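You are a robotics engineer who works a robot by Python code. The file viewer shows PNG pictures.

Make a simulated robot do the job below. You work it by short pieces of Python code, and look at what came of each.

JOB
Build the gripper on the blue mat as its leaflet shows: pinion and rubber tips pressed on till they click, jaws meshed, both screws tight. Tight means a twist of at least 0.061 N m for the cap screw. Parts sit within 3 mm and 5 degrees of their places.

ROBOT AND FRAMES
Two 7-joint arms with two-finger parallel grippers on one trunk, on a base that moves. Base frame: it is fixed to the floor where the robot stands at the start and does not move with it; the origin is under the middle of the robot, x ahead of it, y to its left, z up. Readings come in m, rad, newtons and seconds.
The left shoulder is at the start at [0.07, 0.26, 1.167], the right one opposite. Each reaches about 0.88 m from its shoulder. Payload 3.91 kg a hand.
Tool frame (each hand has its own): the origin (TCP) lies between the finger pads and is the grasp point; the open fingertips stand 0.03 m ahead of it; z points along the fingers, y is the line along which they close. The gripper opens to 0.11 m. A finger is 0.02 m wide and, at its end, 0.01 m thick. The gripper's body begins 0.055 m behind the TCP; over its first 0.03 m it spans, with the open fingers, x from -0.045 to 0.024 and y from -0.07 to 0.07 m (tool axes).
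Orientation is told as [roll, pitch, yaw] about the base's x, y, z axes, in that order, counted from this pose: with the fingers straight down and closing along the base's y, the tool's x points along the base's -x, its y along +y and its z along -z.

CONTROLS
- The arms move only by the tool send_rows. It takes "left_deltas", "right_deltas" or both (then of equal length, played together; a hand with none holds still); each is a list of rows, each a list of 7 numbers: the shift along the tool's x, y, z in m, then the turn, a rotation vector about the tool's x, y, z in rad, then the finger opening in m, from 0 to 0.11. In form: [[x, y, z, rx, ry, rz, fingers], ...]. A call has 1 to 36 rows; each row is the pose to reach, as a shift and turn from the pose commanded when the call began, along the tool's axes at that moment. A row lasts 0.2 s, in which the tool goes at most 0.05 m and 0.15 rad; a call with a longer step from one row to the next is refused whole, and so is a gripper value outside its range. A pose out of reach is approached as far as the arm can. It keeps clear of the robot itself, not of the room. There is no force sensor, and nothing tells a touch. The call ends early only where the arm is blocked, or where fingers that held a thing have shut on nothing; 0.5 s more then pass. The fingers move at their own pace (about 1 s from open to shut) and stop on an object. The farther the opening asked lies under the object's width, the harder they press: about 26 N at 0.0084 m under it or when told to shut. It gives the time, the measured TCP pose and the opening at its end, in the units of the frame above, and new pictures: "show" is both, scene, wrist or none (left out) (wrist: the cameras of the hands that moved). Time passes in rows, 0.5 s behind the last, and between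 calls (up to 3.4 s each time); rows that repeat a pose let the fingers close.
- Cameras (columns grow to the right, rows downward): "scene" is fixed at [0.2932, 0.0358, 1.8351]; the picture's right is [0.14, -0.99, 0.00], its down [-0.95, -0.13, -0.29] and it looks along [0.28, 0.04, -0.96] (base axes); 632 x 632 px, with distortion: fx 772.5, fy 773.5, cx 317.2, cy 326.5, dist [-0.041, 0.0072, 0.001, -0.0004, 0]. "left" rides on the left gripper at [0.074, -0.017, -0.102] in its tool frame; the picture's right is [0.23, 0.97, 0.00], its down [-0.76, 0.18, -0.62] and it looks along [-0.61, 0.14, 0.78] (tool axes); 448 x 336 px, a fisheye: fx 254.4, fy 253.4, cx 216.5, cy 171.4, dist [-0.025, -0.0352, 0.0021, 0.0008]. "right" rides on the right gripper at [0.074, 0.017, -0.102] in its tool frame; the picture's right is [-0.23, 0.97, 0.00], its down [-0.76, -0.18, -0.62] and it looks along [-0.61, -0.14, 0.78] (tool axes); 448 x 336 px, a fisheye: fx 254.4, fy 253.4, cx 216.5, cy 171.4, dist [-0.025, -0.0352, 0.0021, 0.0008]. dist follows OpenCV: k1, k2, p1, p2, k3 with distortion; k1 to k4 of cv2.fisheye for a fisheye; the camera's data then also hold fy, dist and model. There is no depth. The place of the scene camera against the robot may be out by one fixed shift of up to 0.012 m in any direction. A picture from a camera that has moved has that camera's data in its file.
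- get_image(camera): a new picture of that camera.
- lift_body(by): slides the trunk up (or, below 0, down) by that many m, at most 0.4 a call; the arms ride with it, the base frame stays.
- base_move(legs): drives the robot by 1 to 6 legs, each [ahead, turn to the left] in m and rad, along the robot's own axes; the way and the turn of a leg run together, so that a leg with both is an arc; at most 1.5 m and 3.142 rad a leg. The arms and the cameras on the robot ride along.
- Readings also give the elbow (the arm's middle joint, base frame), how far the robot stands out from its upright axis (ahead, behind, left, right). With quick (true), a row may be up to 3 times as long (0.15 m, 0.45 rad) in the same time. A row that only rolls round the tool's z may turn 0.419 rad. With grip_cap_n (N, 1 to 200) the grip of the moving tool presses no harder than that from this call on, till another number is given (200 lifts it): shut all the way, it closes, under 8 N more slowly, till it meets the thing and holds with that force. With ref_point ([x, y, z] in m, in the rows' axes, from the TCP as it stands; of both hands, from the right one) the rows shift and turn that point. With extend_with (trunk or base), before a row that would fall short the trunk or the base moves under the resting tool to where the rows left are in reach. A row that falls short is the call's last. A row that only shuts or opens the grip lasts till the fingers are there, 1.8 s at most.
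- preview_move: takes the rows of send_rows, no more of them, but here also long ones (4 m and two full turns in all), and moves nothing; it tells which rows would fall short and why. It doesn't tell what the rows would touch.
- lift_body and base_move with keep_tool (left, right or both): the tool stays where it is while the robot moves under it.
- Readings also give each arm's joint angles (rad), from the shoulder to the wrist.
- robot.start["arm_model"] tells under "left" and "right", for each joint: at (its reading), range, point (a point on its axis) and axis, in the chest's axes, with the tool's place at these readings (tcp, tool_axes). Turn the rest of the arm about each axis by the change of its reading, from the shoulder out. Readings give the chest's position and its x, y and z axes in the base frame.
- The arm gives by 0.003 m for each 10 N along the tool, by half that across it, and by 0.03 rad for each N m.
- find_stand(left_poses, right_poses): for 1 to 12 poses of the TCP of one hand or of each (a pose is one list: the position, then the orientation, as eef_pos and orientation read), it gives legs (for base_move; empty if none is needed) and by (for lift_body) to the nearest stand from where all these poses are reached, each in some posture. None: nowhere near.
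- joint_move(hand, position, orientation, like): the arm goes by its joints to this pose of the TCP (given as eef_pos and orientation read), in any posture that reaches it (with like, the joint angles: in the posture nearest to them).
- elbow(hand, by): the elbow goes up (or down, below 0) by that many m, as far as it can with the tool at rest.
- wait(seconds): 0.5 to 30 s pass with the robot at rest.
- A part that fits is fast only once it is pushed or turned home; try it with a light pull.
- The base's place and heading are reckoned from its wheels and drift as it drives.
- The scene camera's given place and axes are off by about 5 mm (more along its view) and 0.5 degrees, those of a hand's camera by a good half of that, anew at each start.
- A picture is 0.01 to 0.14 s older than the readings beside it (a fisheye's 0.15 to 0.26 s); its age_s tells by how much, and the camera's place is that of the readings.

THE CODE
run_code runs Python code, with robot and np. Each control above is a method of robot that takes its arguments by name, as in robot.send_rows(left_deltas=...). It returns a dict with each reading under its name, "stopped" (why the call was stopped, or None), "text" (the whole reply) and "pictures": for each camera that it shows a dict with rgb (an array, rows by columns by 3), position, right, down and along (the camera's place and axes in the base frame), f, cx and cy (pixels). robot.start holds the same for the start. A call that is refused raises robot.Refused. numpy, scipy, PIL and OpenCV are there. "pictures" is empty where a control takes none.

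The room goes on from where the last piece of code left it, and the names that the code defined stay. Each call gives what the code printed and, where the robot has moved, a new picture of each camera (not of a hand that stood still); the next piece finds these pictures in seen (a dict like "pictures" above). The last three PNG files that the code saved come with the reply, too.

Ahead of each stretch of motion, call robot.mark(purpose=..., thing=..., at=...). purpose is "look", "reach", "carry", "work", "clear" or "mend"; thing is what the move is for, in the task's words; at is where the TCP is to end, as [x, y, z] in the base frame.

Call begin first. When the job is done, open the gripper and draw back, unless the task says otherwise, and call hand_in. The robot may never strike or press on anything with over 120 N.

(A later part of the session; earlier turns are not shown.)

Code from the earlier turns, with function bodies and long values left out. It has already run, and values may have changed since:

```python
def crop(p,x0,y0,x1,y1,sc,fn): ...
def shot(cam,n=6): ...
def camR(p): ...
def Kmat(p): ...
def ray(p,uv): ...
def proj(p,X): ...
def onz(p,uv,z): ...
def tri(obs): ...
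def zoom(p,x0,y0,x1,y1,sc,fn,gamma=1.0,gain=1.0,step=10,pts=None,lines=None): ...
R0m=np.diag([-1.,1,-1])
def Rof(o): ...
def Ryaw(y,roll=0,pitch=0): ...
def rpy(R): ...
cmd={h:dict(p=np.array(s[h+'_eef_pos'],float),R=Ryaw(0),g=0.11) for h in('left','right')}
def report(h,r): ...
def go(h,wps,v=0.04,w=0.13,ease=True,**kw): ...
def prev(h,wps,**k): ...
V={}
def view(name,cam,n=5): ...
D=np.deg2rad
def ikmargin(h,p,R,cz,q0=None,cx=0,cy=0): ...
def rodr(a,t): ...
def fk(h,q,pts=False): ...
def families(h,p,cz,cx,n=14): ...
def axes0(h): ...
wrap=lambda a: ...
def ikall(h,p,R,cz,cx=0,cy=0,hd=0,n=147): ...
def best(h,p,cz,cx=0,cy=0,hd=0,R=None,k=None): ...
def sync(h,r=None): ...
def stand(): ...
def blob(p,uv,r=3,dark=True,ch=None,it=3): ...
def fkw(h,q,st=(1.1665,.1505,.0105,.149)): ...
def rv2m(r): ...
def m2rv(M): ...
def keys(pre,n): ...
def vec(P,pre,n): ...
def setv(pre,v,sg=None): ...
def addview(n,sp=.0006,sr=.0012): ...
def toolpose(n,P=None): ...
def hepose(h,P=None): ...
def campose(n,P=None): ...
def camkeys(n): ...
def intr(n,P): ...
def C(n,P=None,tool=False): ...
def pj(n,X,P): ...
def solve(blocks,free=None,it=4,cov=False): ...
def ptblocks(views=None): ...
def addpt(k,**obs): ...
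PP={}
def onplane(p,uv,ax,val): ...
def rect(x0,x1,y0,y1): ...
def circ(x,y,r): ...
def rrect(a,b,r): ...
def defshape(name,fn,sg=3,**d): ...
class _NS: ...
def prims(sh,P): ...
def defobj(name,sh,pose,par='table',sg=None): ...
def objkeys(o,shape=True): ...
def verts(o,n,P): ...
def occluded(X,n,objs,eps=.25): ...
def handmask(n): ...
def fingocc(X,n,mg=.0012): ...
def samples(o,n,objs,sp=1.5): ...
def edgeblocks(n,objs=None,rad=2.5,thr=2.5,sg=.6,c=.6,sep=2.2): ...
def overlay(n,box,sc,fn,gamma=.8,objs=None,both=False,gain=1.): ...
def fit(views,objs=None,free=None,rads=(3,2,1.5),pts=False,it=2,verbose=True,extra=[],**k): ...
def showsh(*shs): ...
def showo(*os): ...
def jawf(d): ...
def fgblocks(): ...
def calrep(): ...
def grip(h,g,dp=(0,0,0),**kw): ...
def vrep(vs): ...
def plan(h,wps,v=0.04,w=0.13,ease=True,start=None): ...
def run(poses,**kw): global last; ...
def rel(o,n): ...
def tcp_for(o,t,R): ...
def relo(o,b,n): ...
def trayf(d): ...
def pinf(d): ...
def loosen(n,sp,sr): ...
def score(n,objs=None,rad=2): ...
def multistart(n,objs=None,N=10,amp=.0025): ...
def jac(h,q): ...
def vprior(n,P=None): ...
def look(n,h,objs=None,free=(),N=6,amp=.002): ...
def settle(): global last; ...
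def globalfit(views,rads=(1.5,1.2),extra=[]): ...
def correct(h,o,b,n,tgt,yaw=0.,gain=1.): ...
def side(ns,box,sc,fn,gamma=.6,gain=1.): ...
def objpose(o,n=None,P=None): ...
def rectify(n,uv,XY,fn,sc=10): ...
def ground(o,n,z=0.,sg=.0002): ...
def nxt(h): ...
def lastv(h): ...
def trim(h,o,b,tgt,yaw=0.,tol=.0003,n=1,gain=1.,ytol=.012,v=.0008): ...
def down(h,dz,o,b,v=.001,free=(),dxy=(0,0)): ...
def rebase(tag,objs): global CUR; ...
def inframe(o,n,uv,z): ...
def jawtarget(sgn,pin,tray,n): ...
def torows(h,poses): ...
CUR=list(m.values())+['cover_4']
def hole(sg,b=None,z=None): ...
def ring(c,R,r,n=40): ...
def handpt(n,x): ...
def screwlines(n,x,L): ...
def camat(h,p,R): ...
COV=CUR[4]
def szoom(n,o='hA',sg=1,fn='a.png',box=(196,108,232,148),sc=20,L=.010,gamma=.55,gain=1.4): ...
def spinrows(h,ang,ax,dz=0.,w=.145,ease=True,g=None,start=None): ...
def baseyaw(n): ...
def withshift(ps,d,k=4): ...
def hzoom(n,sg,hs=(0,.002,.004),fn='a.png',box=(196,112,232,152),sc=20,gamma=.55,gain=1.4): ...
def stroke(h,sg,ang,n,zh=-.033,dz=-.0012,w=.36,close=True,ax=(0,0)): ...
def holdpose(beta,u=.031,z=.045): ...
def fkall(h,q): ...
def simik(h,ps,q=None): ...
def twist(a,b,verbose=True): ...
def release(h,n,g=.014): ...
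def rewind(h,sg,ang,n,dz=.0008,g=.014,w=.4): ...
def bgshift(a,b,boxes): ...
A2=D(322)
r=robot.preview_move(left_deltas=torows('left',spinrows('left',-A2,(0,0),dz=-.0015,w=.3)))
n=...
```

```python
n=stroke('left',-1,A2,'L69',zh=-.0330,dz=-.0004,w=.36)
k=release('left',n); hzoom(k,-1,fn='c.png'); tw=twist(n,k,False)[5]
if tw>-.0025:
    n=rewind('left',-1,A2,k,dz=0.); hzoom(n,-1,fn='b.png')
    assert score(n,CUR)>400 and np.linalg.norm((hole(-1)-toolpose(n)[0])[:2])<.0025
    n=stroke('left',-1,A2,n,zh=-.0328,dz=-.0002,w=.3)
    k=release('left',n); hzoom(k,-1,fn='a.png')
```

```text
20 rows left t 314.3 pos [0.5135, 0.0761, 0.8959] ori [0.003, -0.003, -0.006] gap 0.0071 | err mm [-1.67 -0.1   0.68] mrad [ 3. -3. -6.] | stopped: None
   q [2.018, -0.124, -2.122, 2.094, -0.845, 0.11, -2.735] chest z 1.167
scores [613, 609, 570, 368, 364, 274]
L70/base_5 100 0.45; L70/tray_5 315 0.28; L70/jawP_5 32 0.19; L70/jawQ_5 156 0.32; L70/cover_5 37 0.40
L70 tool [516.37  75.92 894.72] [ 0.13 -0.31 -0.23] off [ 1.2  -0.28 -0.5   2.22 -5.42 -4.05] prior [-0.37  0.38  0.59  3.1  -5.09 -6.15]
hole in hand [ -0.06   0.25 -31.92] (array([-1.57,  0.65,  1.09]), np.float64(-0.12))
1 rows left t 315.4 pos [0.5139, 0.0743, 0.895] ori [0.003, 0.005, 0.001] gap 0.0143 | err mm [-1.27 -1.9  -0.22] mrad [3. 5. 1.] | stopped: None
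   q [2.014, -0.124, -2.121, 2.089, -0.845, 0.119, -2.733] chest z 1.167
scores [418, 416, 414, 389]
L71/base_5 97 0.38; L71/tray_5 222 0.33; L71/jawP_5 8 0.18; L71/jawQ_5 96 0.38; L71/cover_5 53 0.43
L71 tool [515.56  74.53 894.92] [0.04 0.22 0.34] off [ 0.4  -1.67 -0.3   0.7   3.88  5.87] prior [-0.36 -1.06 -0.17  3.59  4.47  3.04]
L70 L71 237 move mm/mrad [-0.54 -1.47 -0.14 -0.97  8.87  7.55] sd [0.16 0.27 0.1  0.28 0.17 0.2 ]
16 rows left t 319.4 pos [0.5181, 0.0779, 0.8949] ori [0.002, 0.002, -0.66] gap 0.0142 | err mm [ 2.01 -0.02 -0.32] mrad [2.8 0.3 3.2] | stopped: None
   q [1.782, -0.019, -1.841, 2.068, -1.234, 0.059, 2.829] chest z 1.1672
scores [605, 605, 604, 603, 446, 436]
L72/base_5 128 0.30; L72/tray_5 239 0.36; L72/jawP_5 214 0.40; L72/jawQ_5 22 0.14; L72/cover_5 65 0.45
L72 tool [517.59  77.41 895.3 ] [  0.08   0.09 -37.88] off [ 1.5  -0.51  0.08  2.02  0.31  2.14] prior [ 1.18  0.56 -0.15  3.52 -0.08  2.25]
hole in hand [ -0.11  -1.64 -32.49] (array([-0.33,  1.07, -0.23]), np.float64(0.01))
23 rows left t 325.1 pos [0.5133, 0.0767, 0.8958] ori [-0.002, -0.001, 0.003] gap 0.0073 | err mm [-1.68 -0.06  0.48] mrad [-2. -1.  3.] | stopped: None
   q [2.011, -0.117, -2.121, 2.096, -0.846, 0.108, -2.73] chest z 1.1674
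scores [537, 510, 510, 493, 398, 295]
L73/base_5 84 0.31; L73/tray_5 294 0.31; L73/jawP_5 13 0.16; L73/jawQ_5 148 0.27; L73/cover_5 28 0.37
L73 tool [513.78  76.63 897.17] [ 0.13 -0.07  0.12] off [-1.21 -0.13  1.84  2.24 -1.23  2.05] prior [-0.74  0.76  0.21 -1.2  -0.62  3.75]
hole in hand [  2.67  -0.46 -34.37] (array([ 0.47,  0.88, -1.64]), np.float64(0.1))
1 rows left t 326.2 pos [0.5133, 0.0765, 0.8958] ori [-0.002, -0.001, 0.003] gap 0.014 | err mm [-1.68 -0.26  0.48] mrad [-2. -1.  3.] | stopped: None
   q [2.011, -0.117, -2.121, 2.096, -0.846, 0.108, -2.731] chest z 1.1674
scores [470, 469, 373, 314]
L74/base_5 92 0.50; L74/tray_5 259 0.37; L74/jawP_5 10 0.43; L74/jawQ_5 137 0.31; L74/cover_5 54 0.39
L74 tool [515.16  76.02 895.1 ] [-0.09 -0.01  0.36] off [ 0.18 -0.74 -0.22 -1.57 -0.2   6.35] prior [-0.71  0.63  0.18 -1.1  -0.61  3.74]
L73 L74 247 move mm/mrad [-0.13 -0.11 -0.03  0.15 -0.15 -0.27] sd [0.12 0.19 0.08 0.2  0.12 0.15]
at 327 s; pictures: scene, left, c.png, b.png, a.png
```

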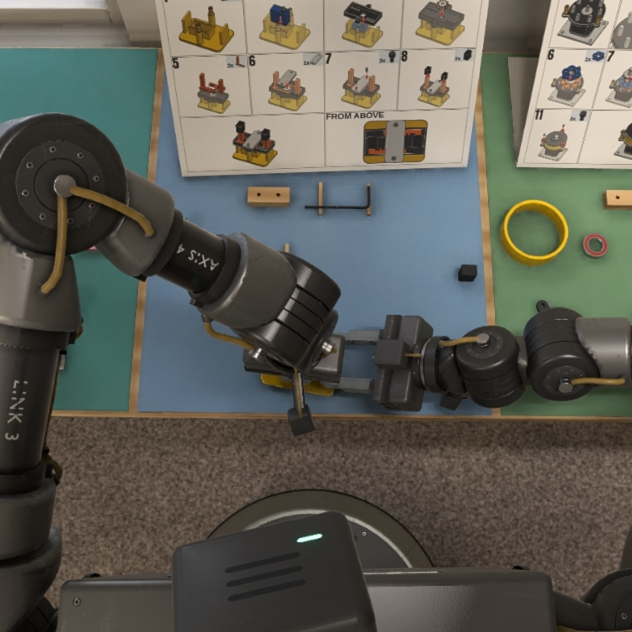

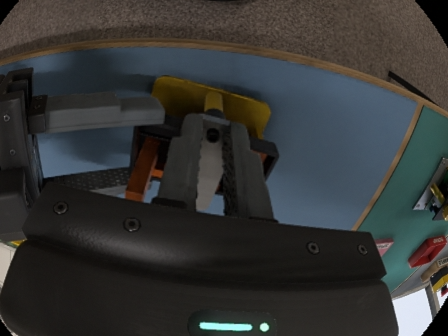

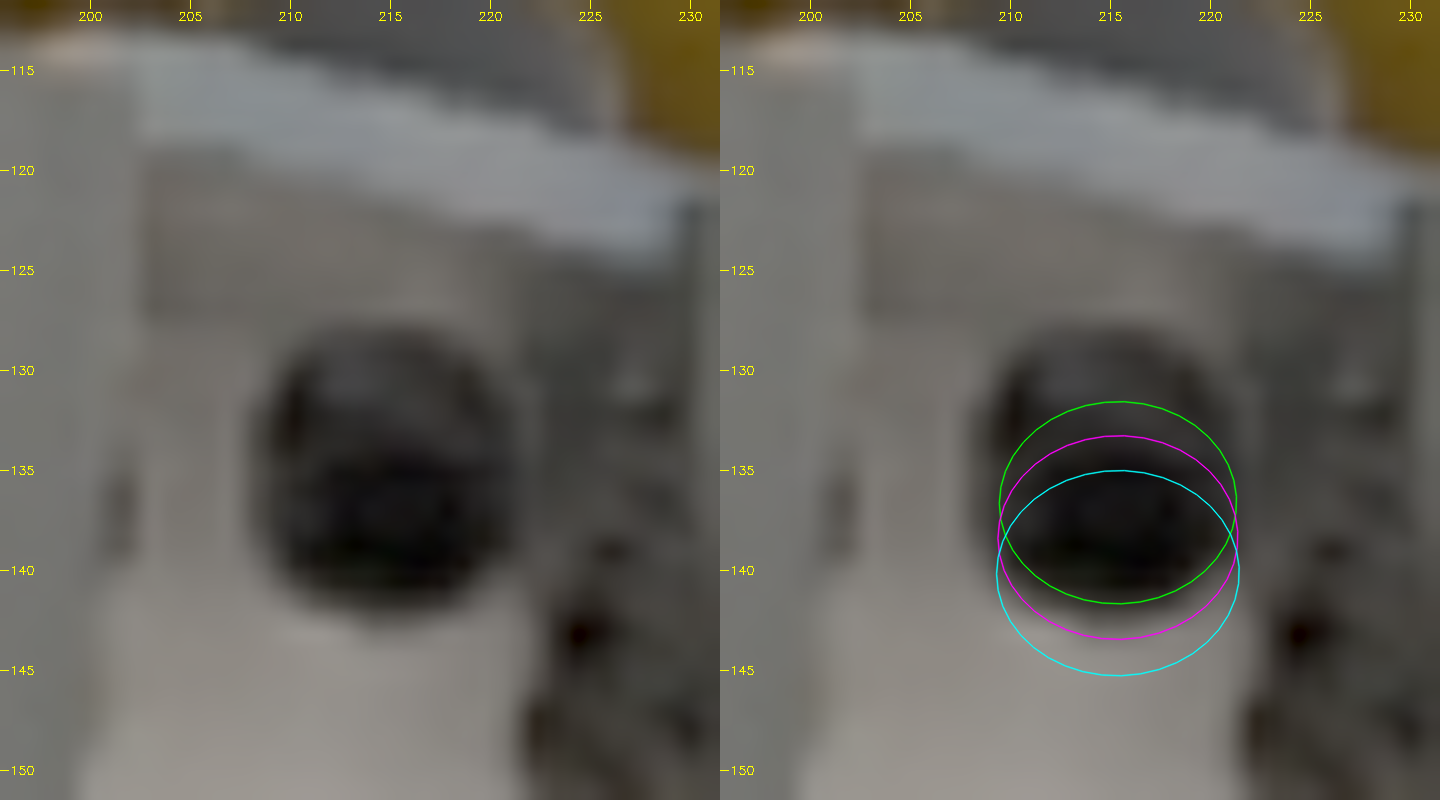

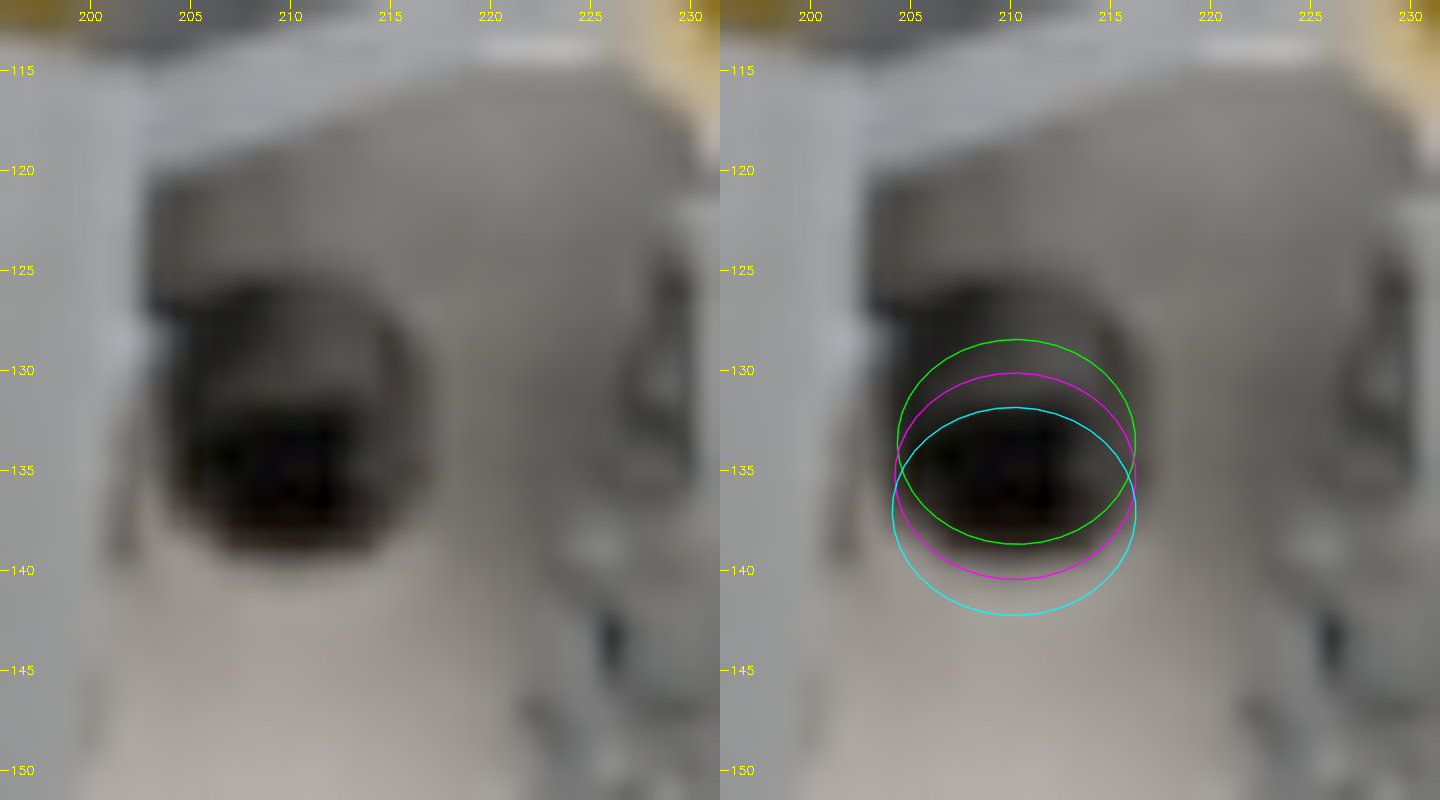

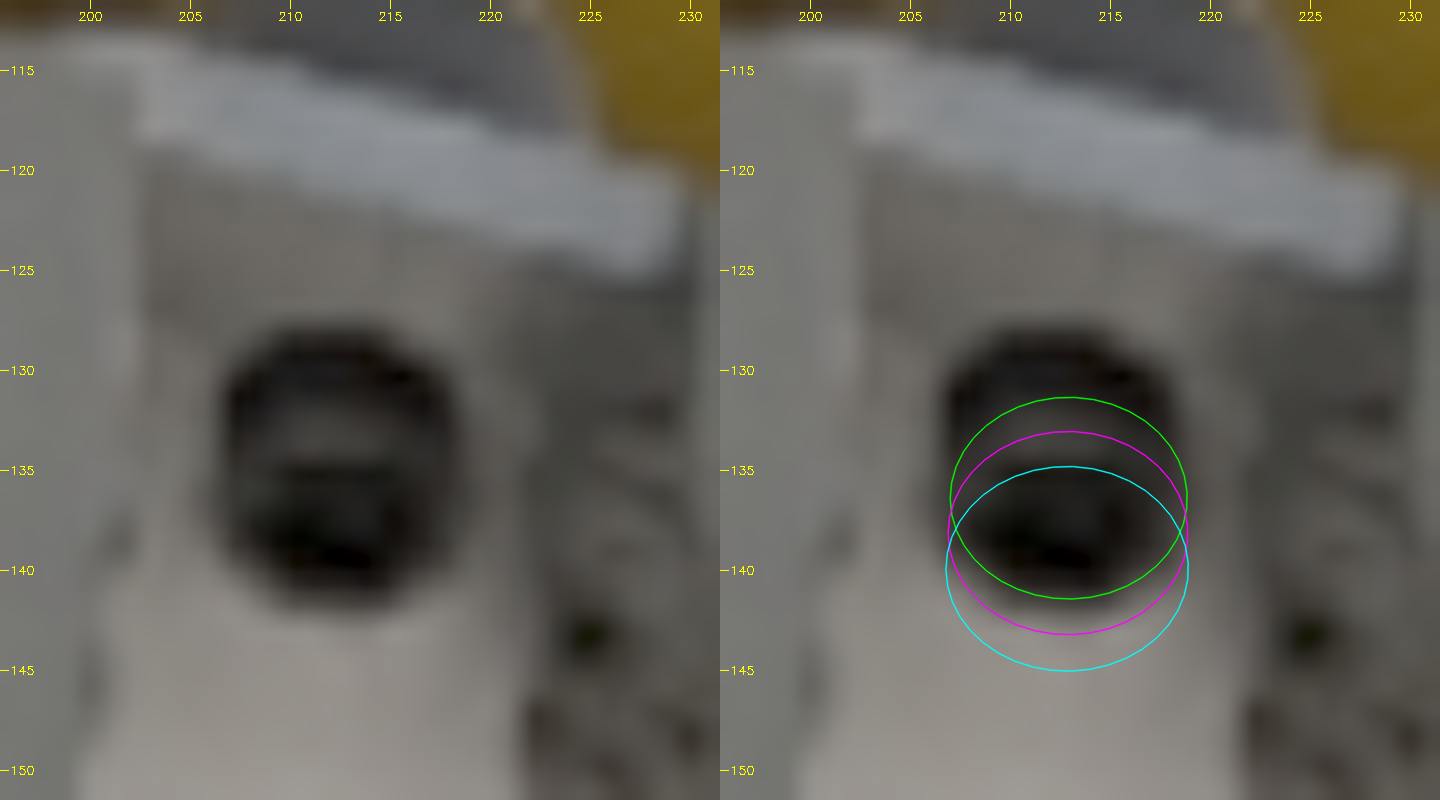

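```python
def jdec(a,b):
    x=twist(a,b,False); q=np.array(V[a]['q']); P_,A_,R_=fkall('left',q)
    J=np.array([np.r_[np.cross(A_[i],P_[7]-P_[i]),A_[i]] for i in range(7)]).T
    de=np.array(V[b]['q'])-q; W=np.array([1/.00015]*3+[1/.0003]*3)
    A=np.vstack([J*W[:,None],np.eye(7)/.0015]); s=np.linalg.lstsq(A,np.r_[x*W,de/.0015],rcond=None)[0]
    print(a,b,'dq',np.round(s*1e3,1),'enc',np.round(de*1e3),'sd7',round(np.sqrt(np.linalg.inv(A.T@A)[6,6])*1e3,2),' meas',np.round((V[b]['m']-V[a]['m'])*1e3,1)); return s
for a,b in[('L49','L50'),('L52','L53'),('L55','L56'),('L70','L71'),('L73','L74')]: jdec(a,b)
print(np.round(fkall('left',V['L74']['q'])[1],2))
for n in ['L42','L44','L46','L49','L50','L52','L53','L55','L56','L64','L66','L68','L70','L71','L73','L74']: print(n,np.round(V[n]['m']*1e3,1),V[n]['gap'],np.round(np.std(V[n]['meas'][1],0)*1e3,2))
```

```text
L49 L50 dq [-0.6  0.7 -0.4 -0.5 -0.  -0.3 -0.3] enc [ 0.  0.  0. -2.  0.  0. -1.] sd7 0.57  meas [ 0.5  0.1 -0.  -0.3 -0.4  0.2]
L52 L53 dq [ 0.4 -1.6 -0.9  0.1  0.9 -0.4 -2.5] enc [ 0. -2. -2.  0.  0.  0. -2.] sd7 0.58  meas [ 0.1  0.1 -0.3  2.2  0.6 -1.8]
L55 L56 dq [ 0.8 -1.1 -1.4 -0.5 -2.   2.3 -5.6] enc [ 0. -2.  0. -1. -1.  2. -5.] sd7 0.58  meas [-0.4  1.2 -0.   2.8  1.4 -5.7]
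L70 L71 dq [-3.1 -0.3  2.5 -6.2  0.4 10.1  4.2] enc [-4.  0.  1. -5.  0. 10.  4.] sd7 0.58  meas [ 0.  -1.4 -0.8  0.5  9.6  9.2]
L73 L74 dq [ 0.  -0.5  0.1  0.2 -0.1 -0.2  0.3] enc [0. 0. 0. 0. 0. 0. 0.] sd7 0.58  meas [ 0.  -0.1 -0.   0.1  0.  -0. ]
[[ 0.15 -0.99 -0.  ]
 [-0.42 -0.06  0.9 ]
 [-0.91 -0.02 -0.42]
 [ 0.34  0.58 -0.74]
 [-0.91  0.39 -0.11]
 [ 0.4   0.92 -0.  ]
 [ 0.    0.    1.  ]]
L42 [-0.4 -0.3  1.7 -2.9 -5.9 -3.7] 0.0071 [0.54 0.27 1.09]
L44 [ 0.2  0.7  0.5 -1.1  1.3 -1.3] 0.0069 [0.87 0.67 0.22]
L46 [-0.2  0.3  0.1 -2.5  1.1 -0.1] 0.007 [0.61 0.55 1.43]
L49 [-0.8  0.6 -0.1 -2.   2.7 -0.6] 0.007 [1.41 0.57 0.56]
L50 [-0.4  0.7 -0.1 -2.2  2.3 -0.4] 0.0141 [1.12 0.84 0.58]
L52 [-1.1  0.1  0.9 -4.   1.1 -2. ] 0.007 [0.31 0.63 1.22]
L53 [-1.   0.2  0.5 -1.8  1.7 -3.8] 0.0141 [0.54 0.84 2.03]
L55 [ 0.8 -0.9  0.9 -4.9 -1.7  4.1] 0.0071 [0.78 0.34 0.27]
L56 [ 0.4  0.3  0.9 -2.1 -0.3 -1.5] 0.0141 [0.98 0.2  0.45]
L64 [-0.1  0.1  0.7 -1.3 -3.7 -0.3] 0.0073 [0.56 0.53 0.54]
L66 [-0.4  0.4  1.   4.2 -0.7 -4.6] 0.007 [0.35 0.25 1.4 ]
L68 [-0.6  0.2  1.   1.8 -6.3 -0.9] 0.0073 [0.39 0.5  1.35]
L70 [-0.8  0.2  0.9  2.9 -4.5 -7.6] 0.0071 [0.22 0.49 0.54]
L71 [-0.8 -1.2  0.2  3.4  5.   1.6] 0.0143 [1.55 0.02 1.6 ]
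L73 [-1.2  0.6  0.5 -1.4 -0.1  2.3] 0.0073 [0.42 0.68 0.97]
L74 [-1.1  0.5  0.5 -1.3 -0.1  2.3] 0.014 [0.48 0.69 0.97]
at 327 s; pictures: none, as the robot has not moved
```

```python
BI=np.array([-.0008,-.0006,0])
n=rewind('left',-1,D(104),'L74',dz=.001); hzoom(n,-1,fn='b.png')
overlay(n,(90,30,330,200),4,'a.png',both=True,gamma=.7)
```

```text
7 rows left t 328.4 pos [0.5148, 0.0765, 0.8964] ori [0.002, 0.002, 1.816] gap 0.014 | err mm [-0.71  0.12  0.08] mrad [-2.4  1.5  0.9] | stopped: None
   q [1.934, -0.077, -2.021, 2.089, -0.983, 0.094, -0.935] chest z 1.1676
scores [1172, 1166, 1122, 1089, 831, 396]
L75/base_5 212 0.38; L75/tray_5 380 0.35; L75/jawP_5 191 0.27; L75/jawQ_5 225 0.35; L75/cover_5 238 0.31
L75 tool [516.39  74.48 896.06] [  0.19   0.02 104.06] off [ 0.88 -1.9  -0.26 -1.11  3.16  1.01] prior [-1.1  -0.   -0.22 -2.25 -0.17  0.19]
hole in hand [  1.7   -0.64 -33.26] (array([-1.98,  1.9 ,  0.04]), np.float64(-0.05))
at 329 s; pictures: scene, left, b.png, a.png
```

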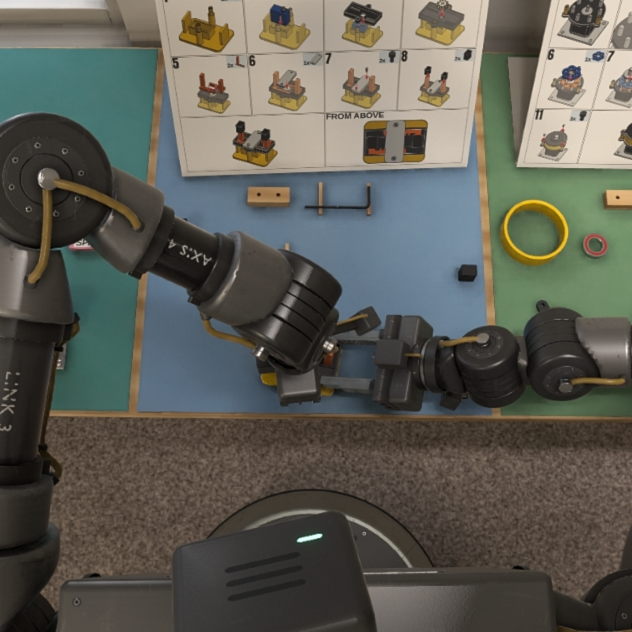

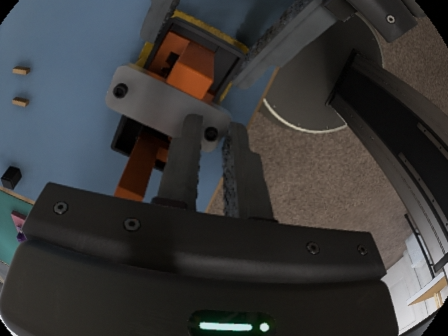

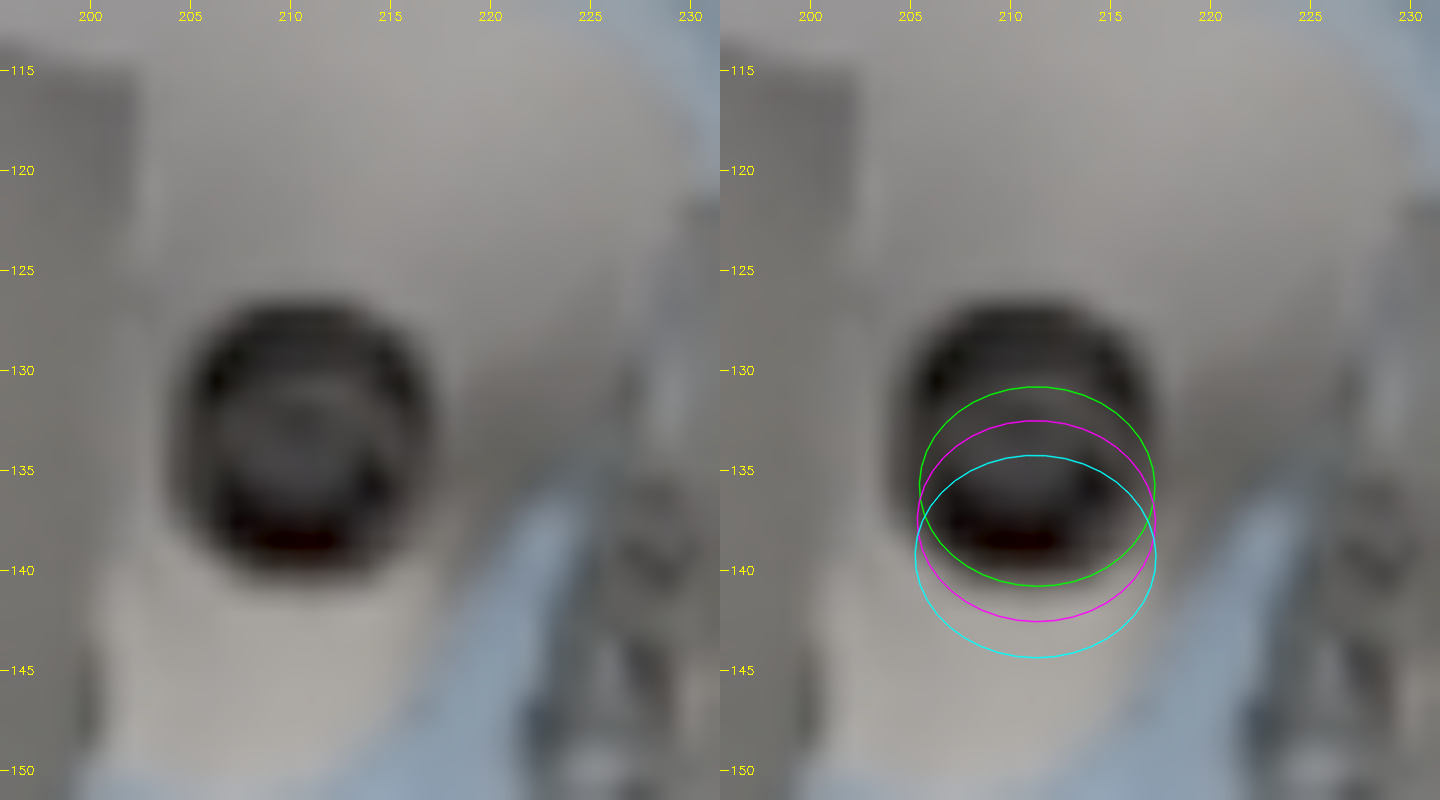

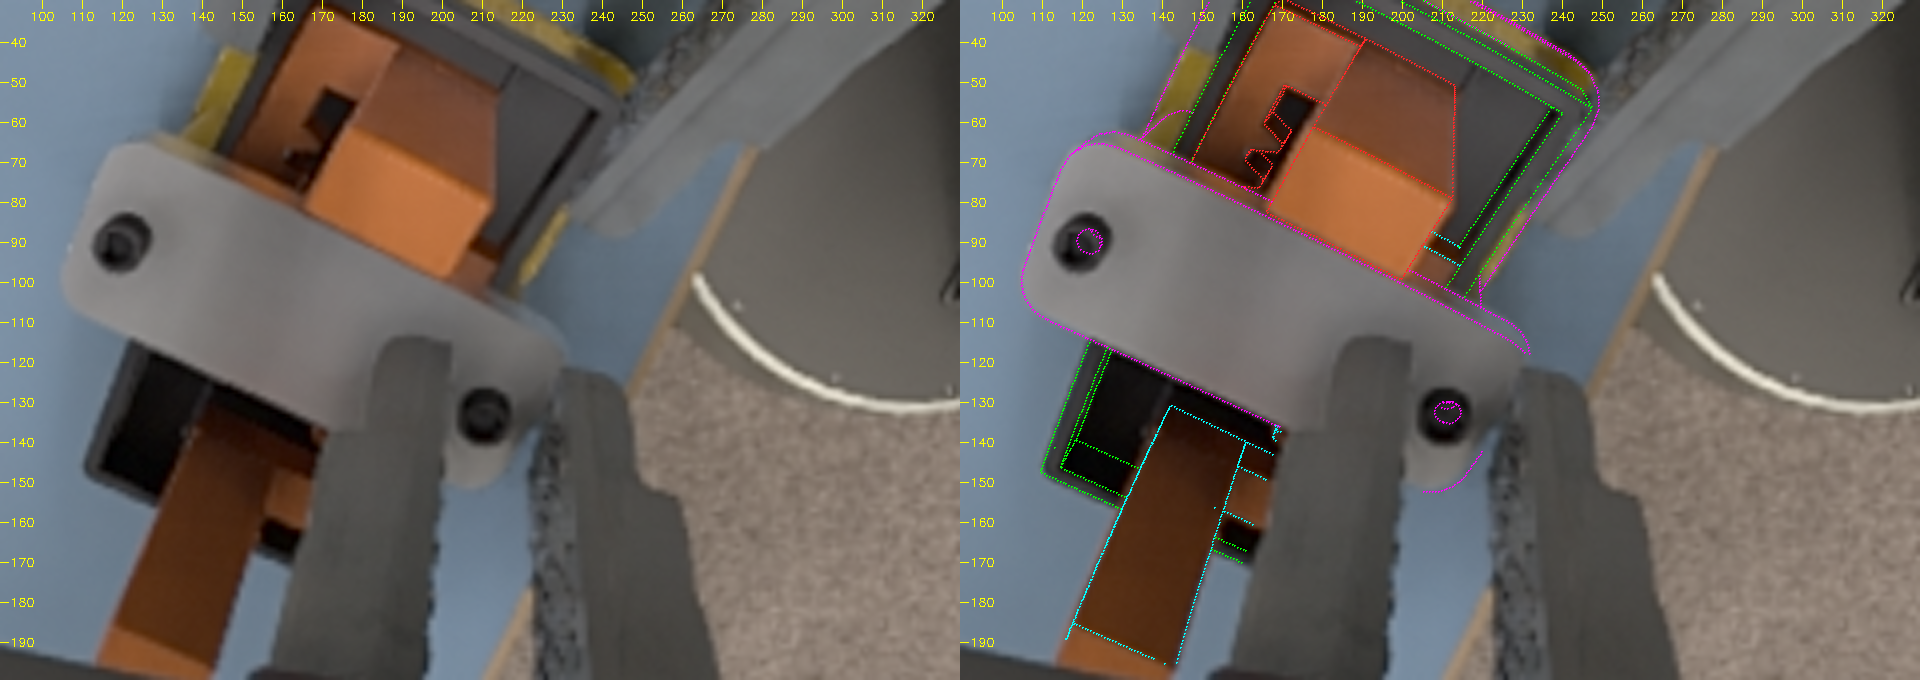

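```python
BI=np.zeros(3)
B=toolpose('L75')[1]@R0m; d=B@np.array([.0013,-.0012,0]); d[2]=-.0001
cl,cr=cmd['left'],cmd['right']
run({'left':[(cl['p']+d,cl['R'],cl['g']),(cl['p']+d,cl['R'],0.)],'right':[(cr['p'],cr['R'],cr['g']),(cr['p'],cr['R'],.060)]}); settle()
n0=nxt('left'); look(n0,'left',N=6,amp=.0015); print(baseyaw(n0),(hole(-1)-toolpose(n0)[0])*1e3)
def reltest(h,n0,ang):
    """turn by ang cw; tell how far the assembly turned in the hand's picture"""
    run({h:spinrows(h,-ang,(0,0),w=.03)}); settle()
    n=nxt(h); view(n,h); addview(n); V[n]['objs']=list(CUR); out=[]
    for f in(0,.5,1):
        pr=vprior(n).copy(); pr[5]+=f*ang; pr[:3]+=(vec(PP,'v:'+n0,6)-vprior(n0))[:3]
        setv('v:'+n,pr,[.0012]*3+[.003,.003,.02]); res=multistart(n,CUR,4,.001); out.append(res[0])
    out.sort(key=lambda r:-r[0])
    for k,v in zip(keys('v:'+n,6),out[0][1]): PP[k]=v
    print('scores',[round(o[0]) for o in out],'base turned',baseyaw(n)[1]-baseyaw(n0)[1],'deg of',-np.rad2deg(ang)); return n
n1=reltest('left',n0,D(4)); side([n0,n1],(90,10,330,200),4,'a.png',gamma=.7)
```

```text
2 rows left t 329.6 pos [0.5147, 0.0777, 0.8962] ori [0.002, 0.002, 1.814] gap 0.0074 | err mm [-1.65 -0.23 -0.02] mrad [-2.4  1.5 -1.1] | stopped: None
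   q [1.934, -0.07, -2.025, 2.089, -0.983, 0.094, -0.944] chest z 1.1676
2 rows right t 329.6 pos [0.5419, 0.0138, 0.8641] ori [0.009, -1.048, 1.506] gap 0.0601 | err mm [-0.74 -0.96  0.05] mrad [1.1 4.4 2.4] | stopped: None
   q [1.25, 0.787, -1.922, 2.262, -0.112, -0.305, 1.121] chest z 1.1676
scores [1234, 1164, 1124, 856, 446, 391]
L76/base_5 203 0.38; L76/tray_5 380 0.33; L76/jawP_5 204 0.30; L76/jawQ_5 231 0.27; L76/cover_5 233 0.27
L76 tool [516.84  76.63 895.9 ] [  0.22  -0.07 103.96] off [ 0.49 -1.3  -0.32  0.21  4.02 -0.76] prior [-0.74  0.56 -0.34 -1.33  0.3   0.1 ]
(array([-1.22,  1.87, -0.02]), np.float64(0.05)) [ -0.3551  -0.3843 -33.1022]
5 rows left t 331.2 pos [0.5166, 0.0779, 0.8962] ori [0.001, -0.001, 1.747] gap 0.0073 | err mm [ 0.25 -0.03 -0.02] mrad [0.8 1.2 1.7] | stopped: None
   q [1.936, -0.073, -2.026, 2.084, -0.981, 0.099, -1.014] chest z 1.1676
scores [1204, 1201, 652] base turned -0.22000000000000003 deg of -4.0
at 332 s; pictures: scene, right, left, a.png
```

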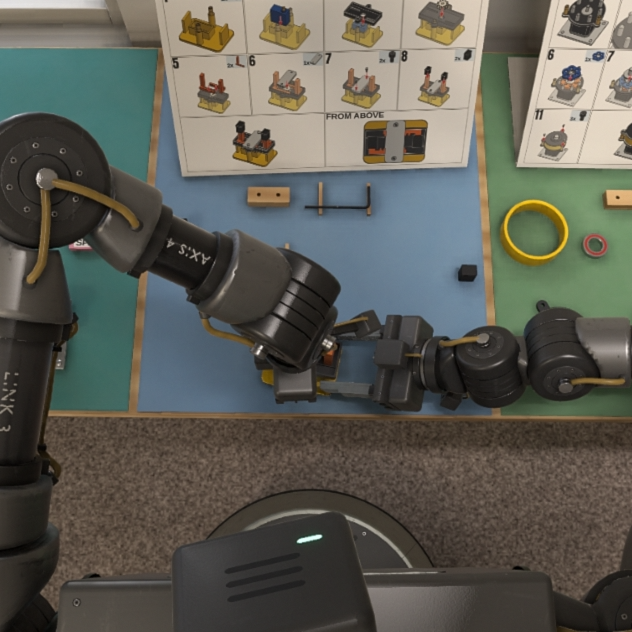

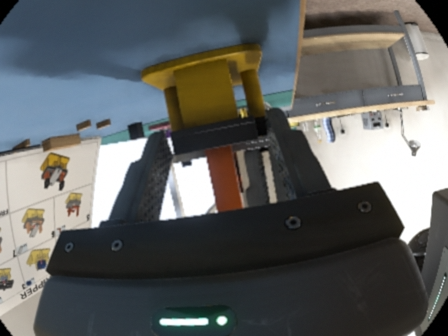

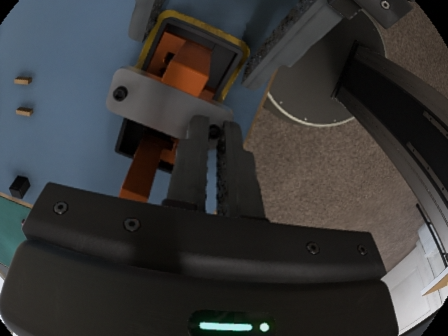

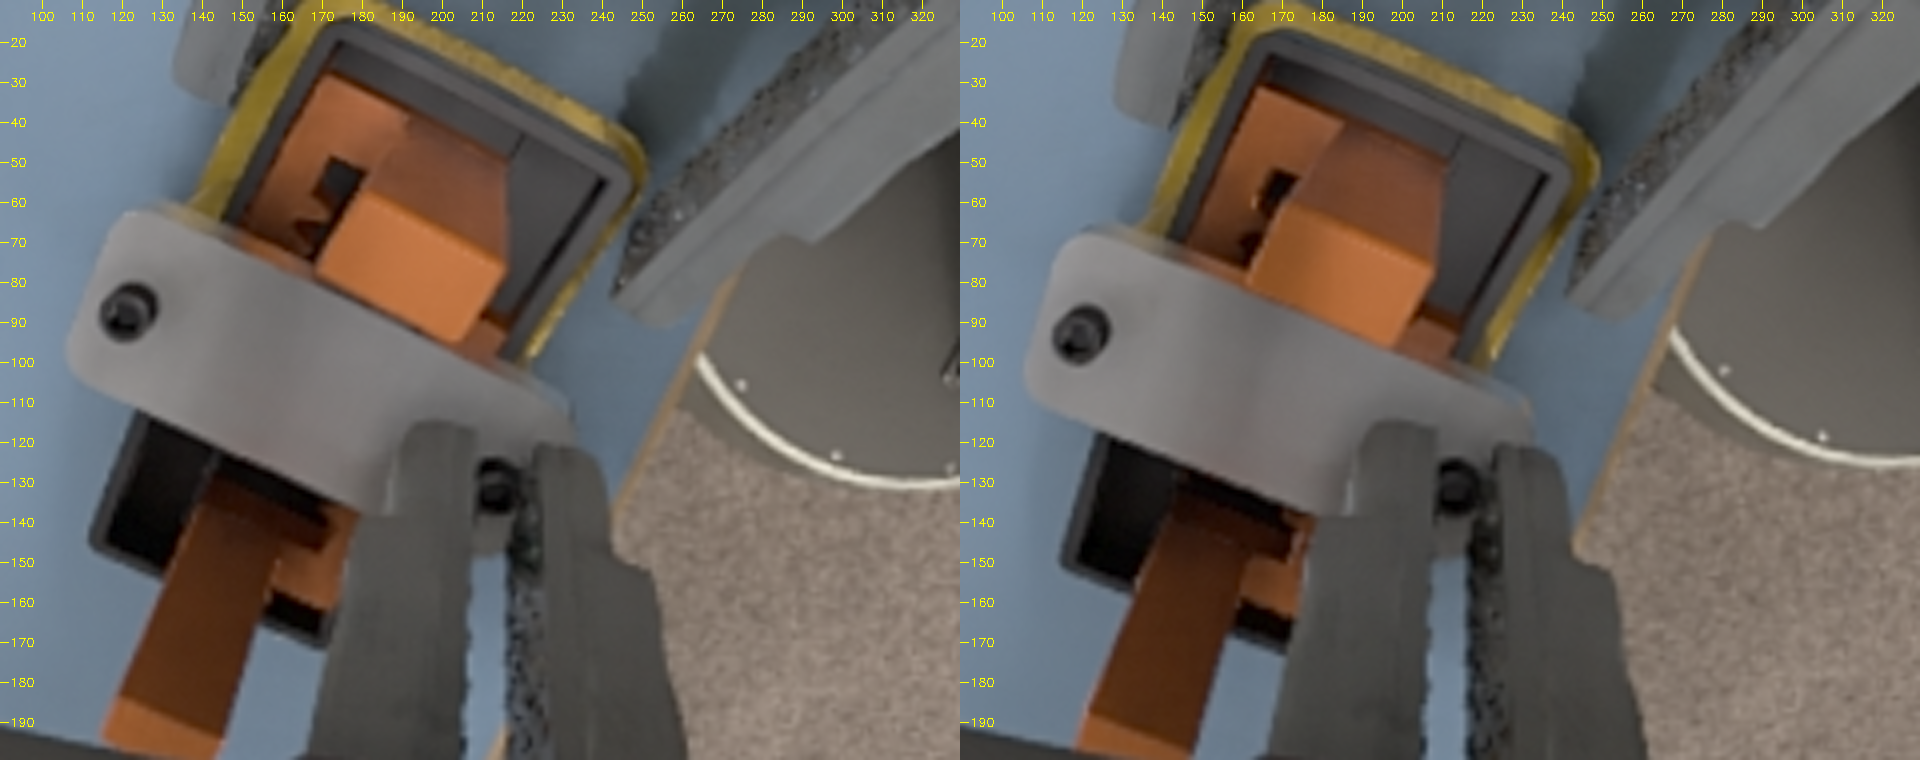

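```python
def freelook(h,sg,angs=(0,3,6,9)):
    n=nxt(h); view(n,h); addview(n); V[n]['objs']=list(CUR); out=[]
    for a in angs:
        pr=vprior(n).copy(); pr[5]+=D(a); pr[:2]=(hole(sg)-cmd[h]['p'])[:2]
        setv('v:'+n,pr,[.0015]*3+[.003,.003,.03]); out.append(multistart(n,CUR,3,.001)[0])
    print('scores',[round(o[0]) for o in out]); out.sort(key=lambda r:-r[0])
    for k,v in zip(keys('v:'+n,6),out[0][1]): PP[k]=v
    a,B=toolpose(n); print(n,'hole in hand',np.round((B@R0m).T@(hole(sg)-a)*1e3,2),baseyaw(n),'m',np.round(V[n]['m']*1e3,1)); return n
run({'left':spinrows('left',-D(100),(0,0),dz=-.0002,w=.25)}); settle()
n=freelook('left',-1); overlay(n,(90,40,330,210),4,'a.png',both=True,gamma=.7)
```

```text
9 rows left t 333.8 pos [0.5166, 0.078, 0.8958] ori [-0.002, -0.003, -0.001] gap 0.0071 | err mm [ 0.25  0.07 -0.22] mrad [-2. -3. -1.] | stopped: None
   q [2.007, -0.108, -2.114, 2.093, -0.855, 0.108, -2.744] chest z 1.1668
scores [253, 331, 514, 515]
L78 hole in hand [ -0.61   0.2  -33.08] (array([-0.59,  2.39,  0.15]), np.float64(-6.99)) m [-0.3  0.6  0.3 -3.4 -2.6 -1.2]
at 334 s; pictures: scene, left, a.png
```

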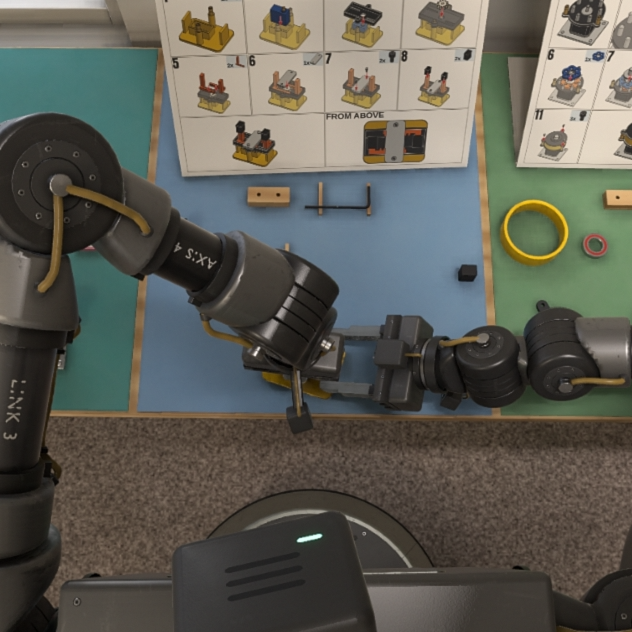

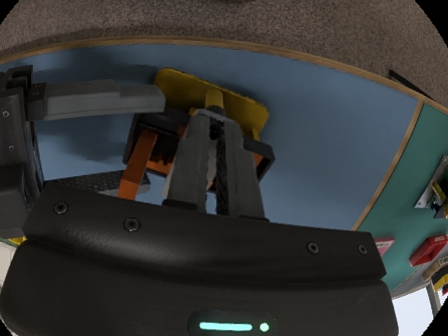

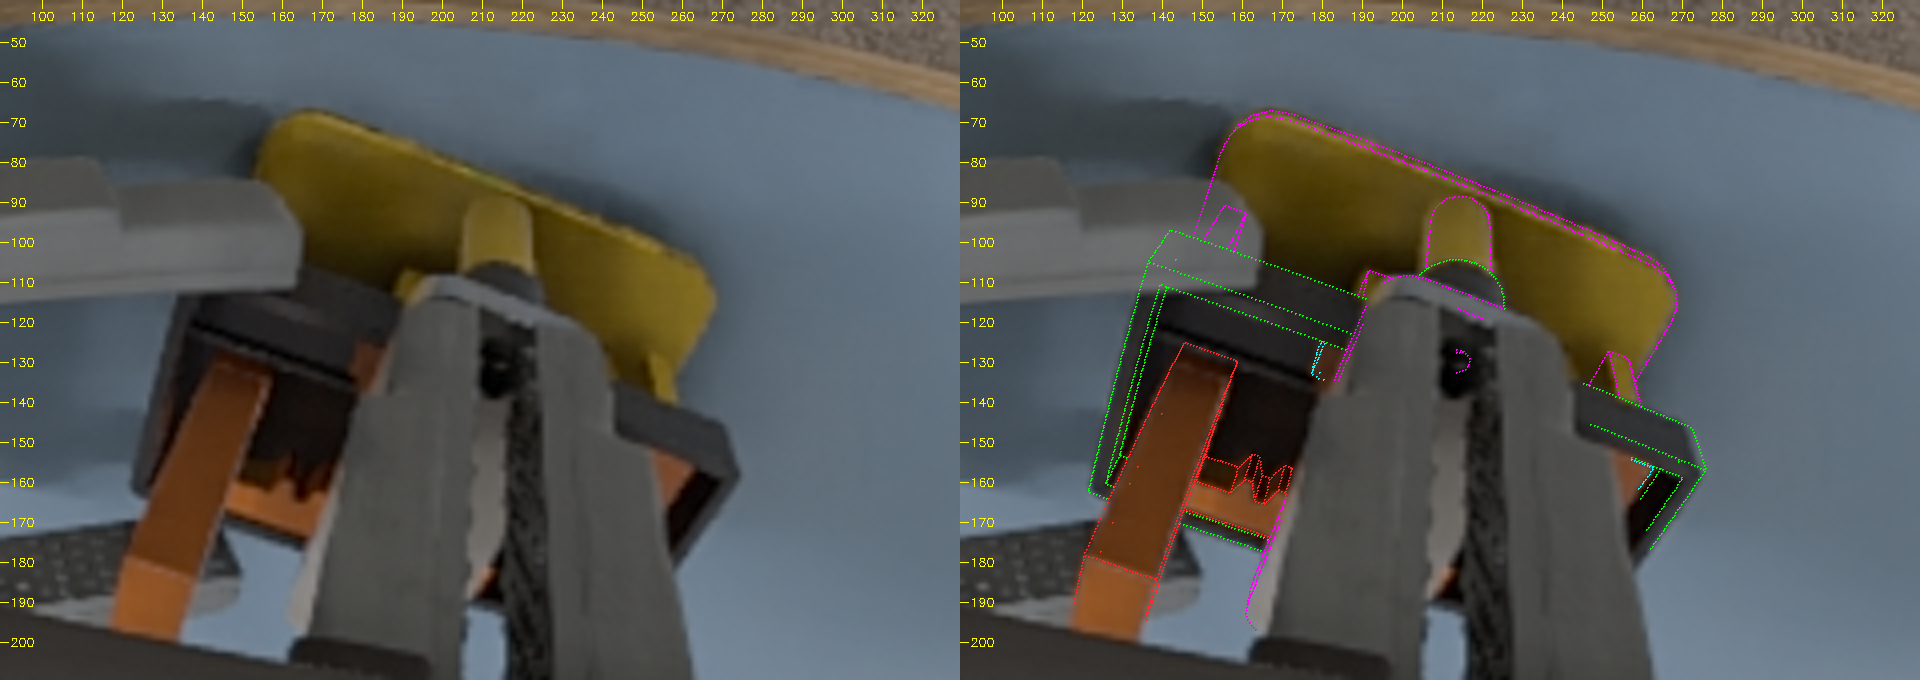

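```python
grip('right',.070); settle(); n=freelook('left',-1,(6,8)); twist('L78',n); jdec('L78',n)
run({'left':spinrows('left',-D(3),(0,0),w=.03)}); settle()
n2=freelook('left',-1,(7,8.5,10)); side([n,n2],(90,30,330,220),4,'a.png',gamma=.7)
```

```text
1 rows right t 335.2 pos [0.5421, 0.0136, 0.8637] ori [0.011, -1.048, 1.506] gap 0.0702 | err mm [-0.54 -1.16 -0.35] mrad [1.1 5.4 4.1] | stopped: None
   q [1.25, 0.787, -1.922, 2.262, -0.113, -0.304, 1.121] chest z 1.1668
scores [508, 524]
L79 hole in hand [ -0.55   0.27 -33.08] (array([-0.5 ,  2.46,  0.15]), np.float64(-6.99)) m [-0.2  0.6  0.3 -3.5 -2.6 -1. ]
L78 L79 218 move mm/mrad [ 0.02 -0.06  0.04 -0.04  0.03  0.57] sd [0.08 0.12 0.07 0.13 0.09 0.15]
L78 L79 dq [ 0.  -0.   0.1 -0.2 -0.   0.2  0.5] enc [0. 0. 0. 0. 0. 0. 0.] sd7 0.58  meas [ 0.  -0.  -0.  -0.   0.   0.2]
4 rows left t 336.7 pos [0.5168, 0.078, 0.8957] ori [-0.002, 0.0, -0.048] gap 0.0071 | err mm [ 0.45  0.07 -0.32] mrad [-2.   0.1  4.4] | stopped: None
   q [2.009, -0.11, -2.115, 2.093, -0.853, 0.11, -2.791] chest z 1.1668
scores [511, 511, 514]
L80 hole in hand [ -0.8    0.39 -32.77] (array([-0.83,  2.53,  0.48]), np.float64(-7.43)) m [-0.3  0.5  0.4 -2.7 -0.2  1.3]
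at 337 s; pictures: scene, right, a.png
```

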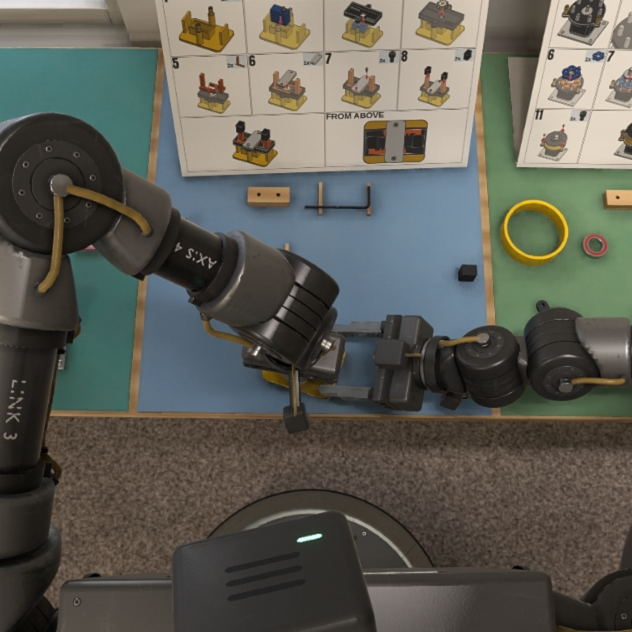

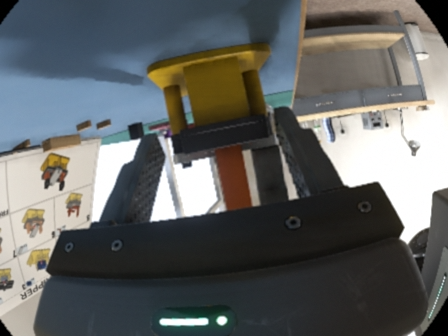

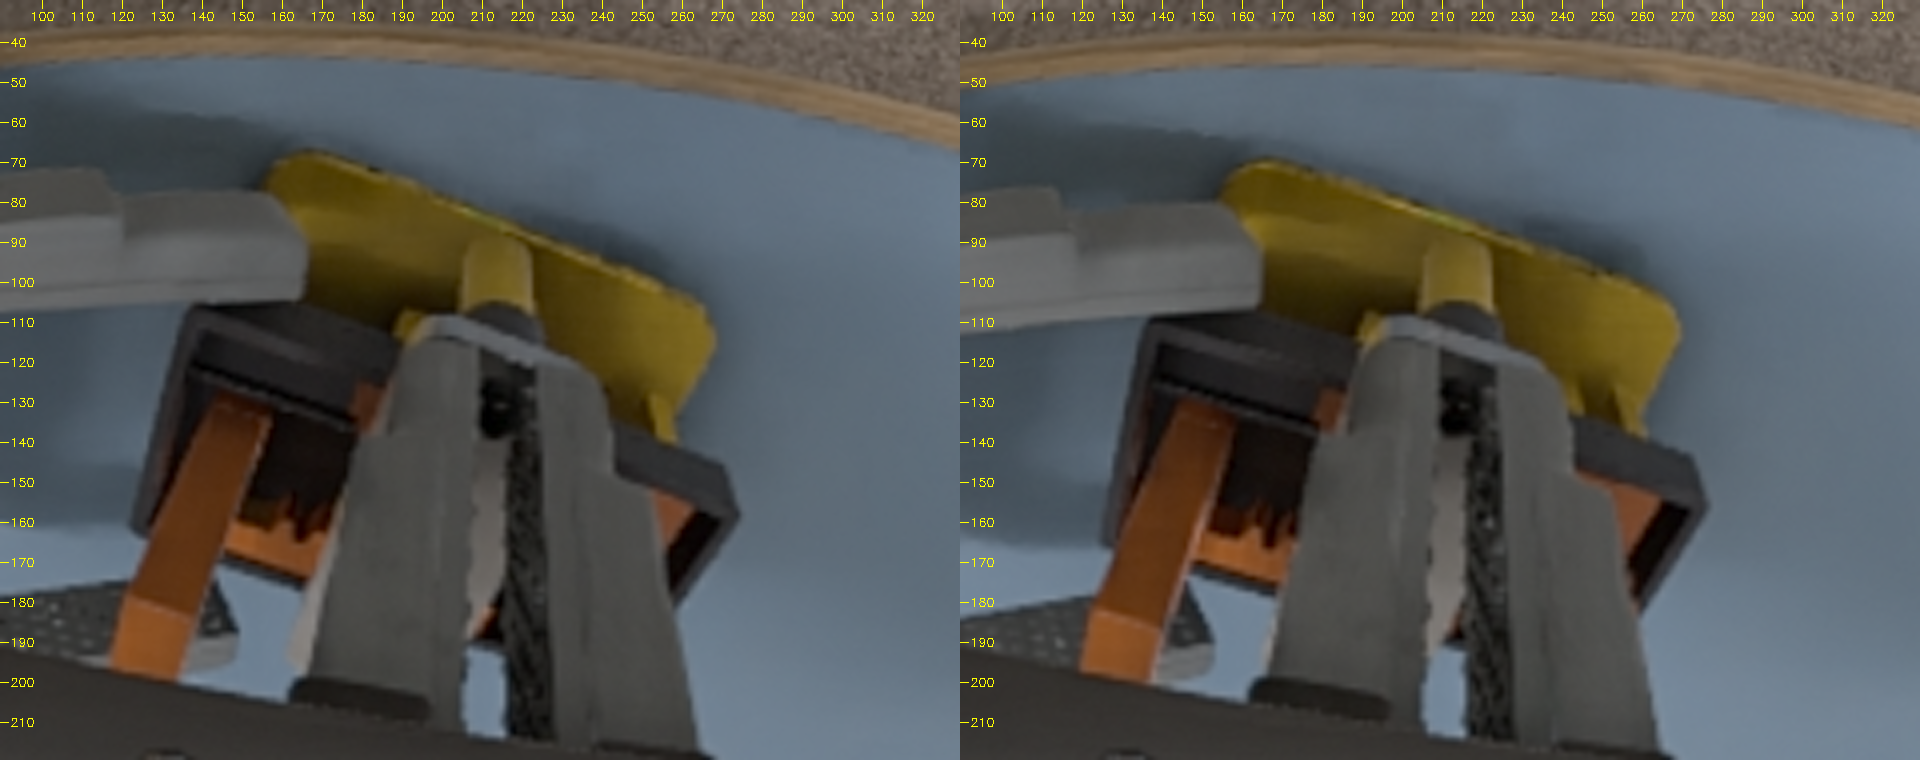

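```python
run({'left':spinrows('left',-D(5),(0,0),w=.1,ease=False)}); settle()
n3=freelook('left',-1,(7.5,9.5,11,12.5)); side([n2,n3],(90,30,330,220),4,'a.png',gamma=.7)
```

```text
1 rows left t 337.8 pos [0.5171, 0.0779, 0.8957] ori [-0.003, 0.0, -0.138] gap 0.0074 | err mm [ 0.75 -0.03 -0.32] mrad [-3.   0.4  1.6] | stopped: None
   q [2.011, -0.112, -2.119, 2.091, -0.848, 0.112, -2.88] chest z 1.1668
scores [682, 686, 427, 307]
L81 hole in hand [ -1.17   0.08 -32.62] (array([-0.47,  1.54,  0.35]), np.float64(-7.14)) m [ 0.4 -0.2  0.1 -3.4 -0.3  0.2]
at 338 s; pictures: scene, left, a.png
```

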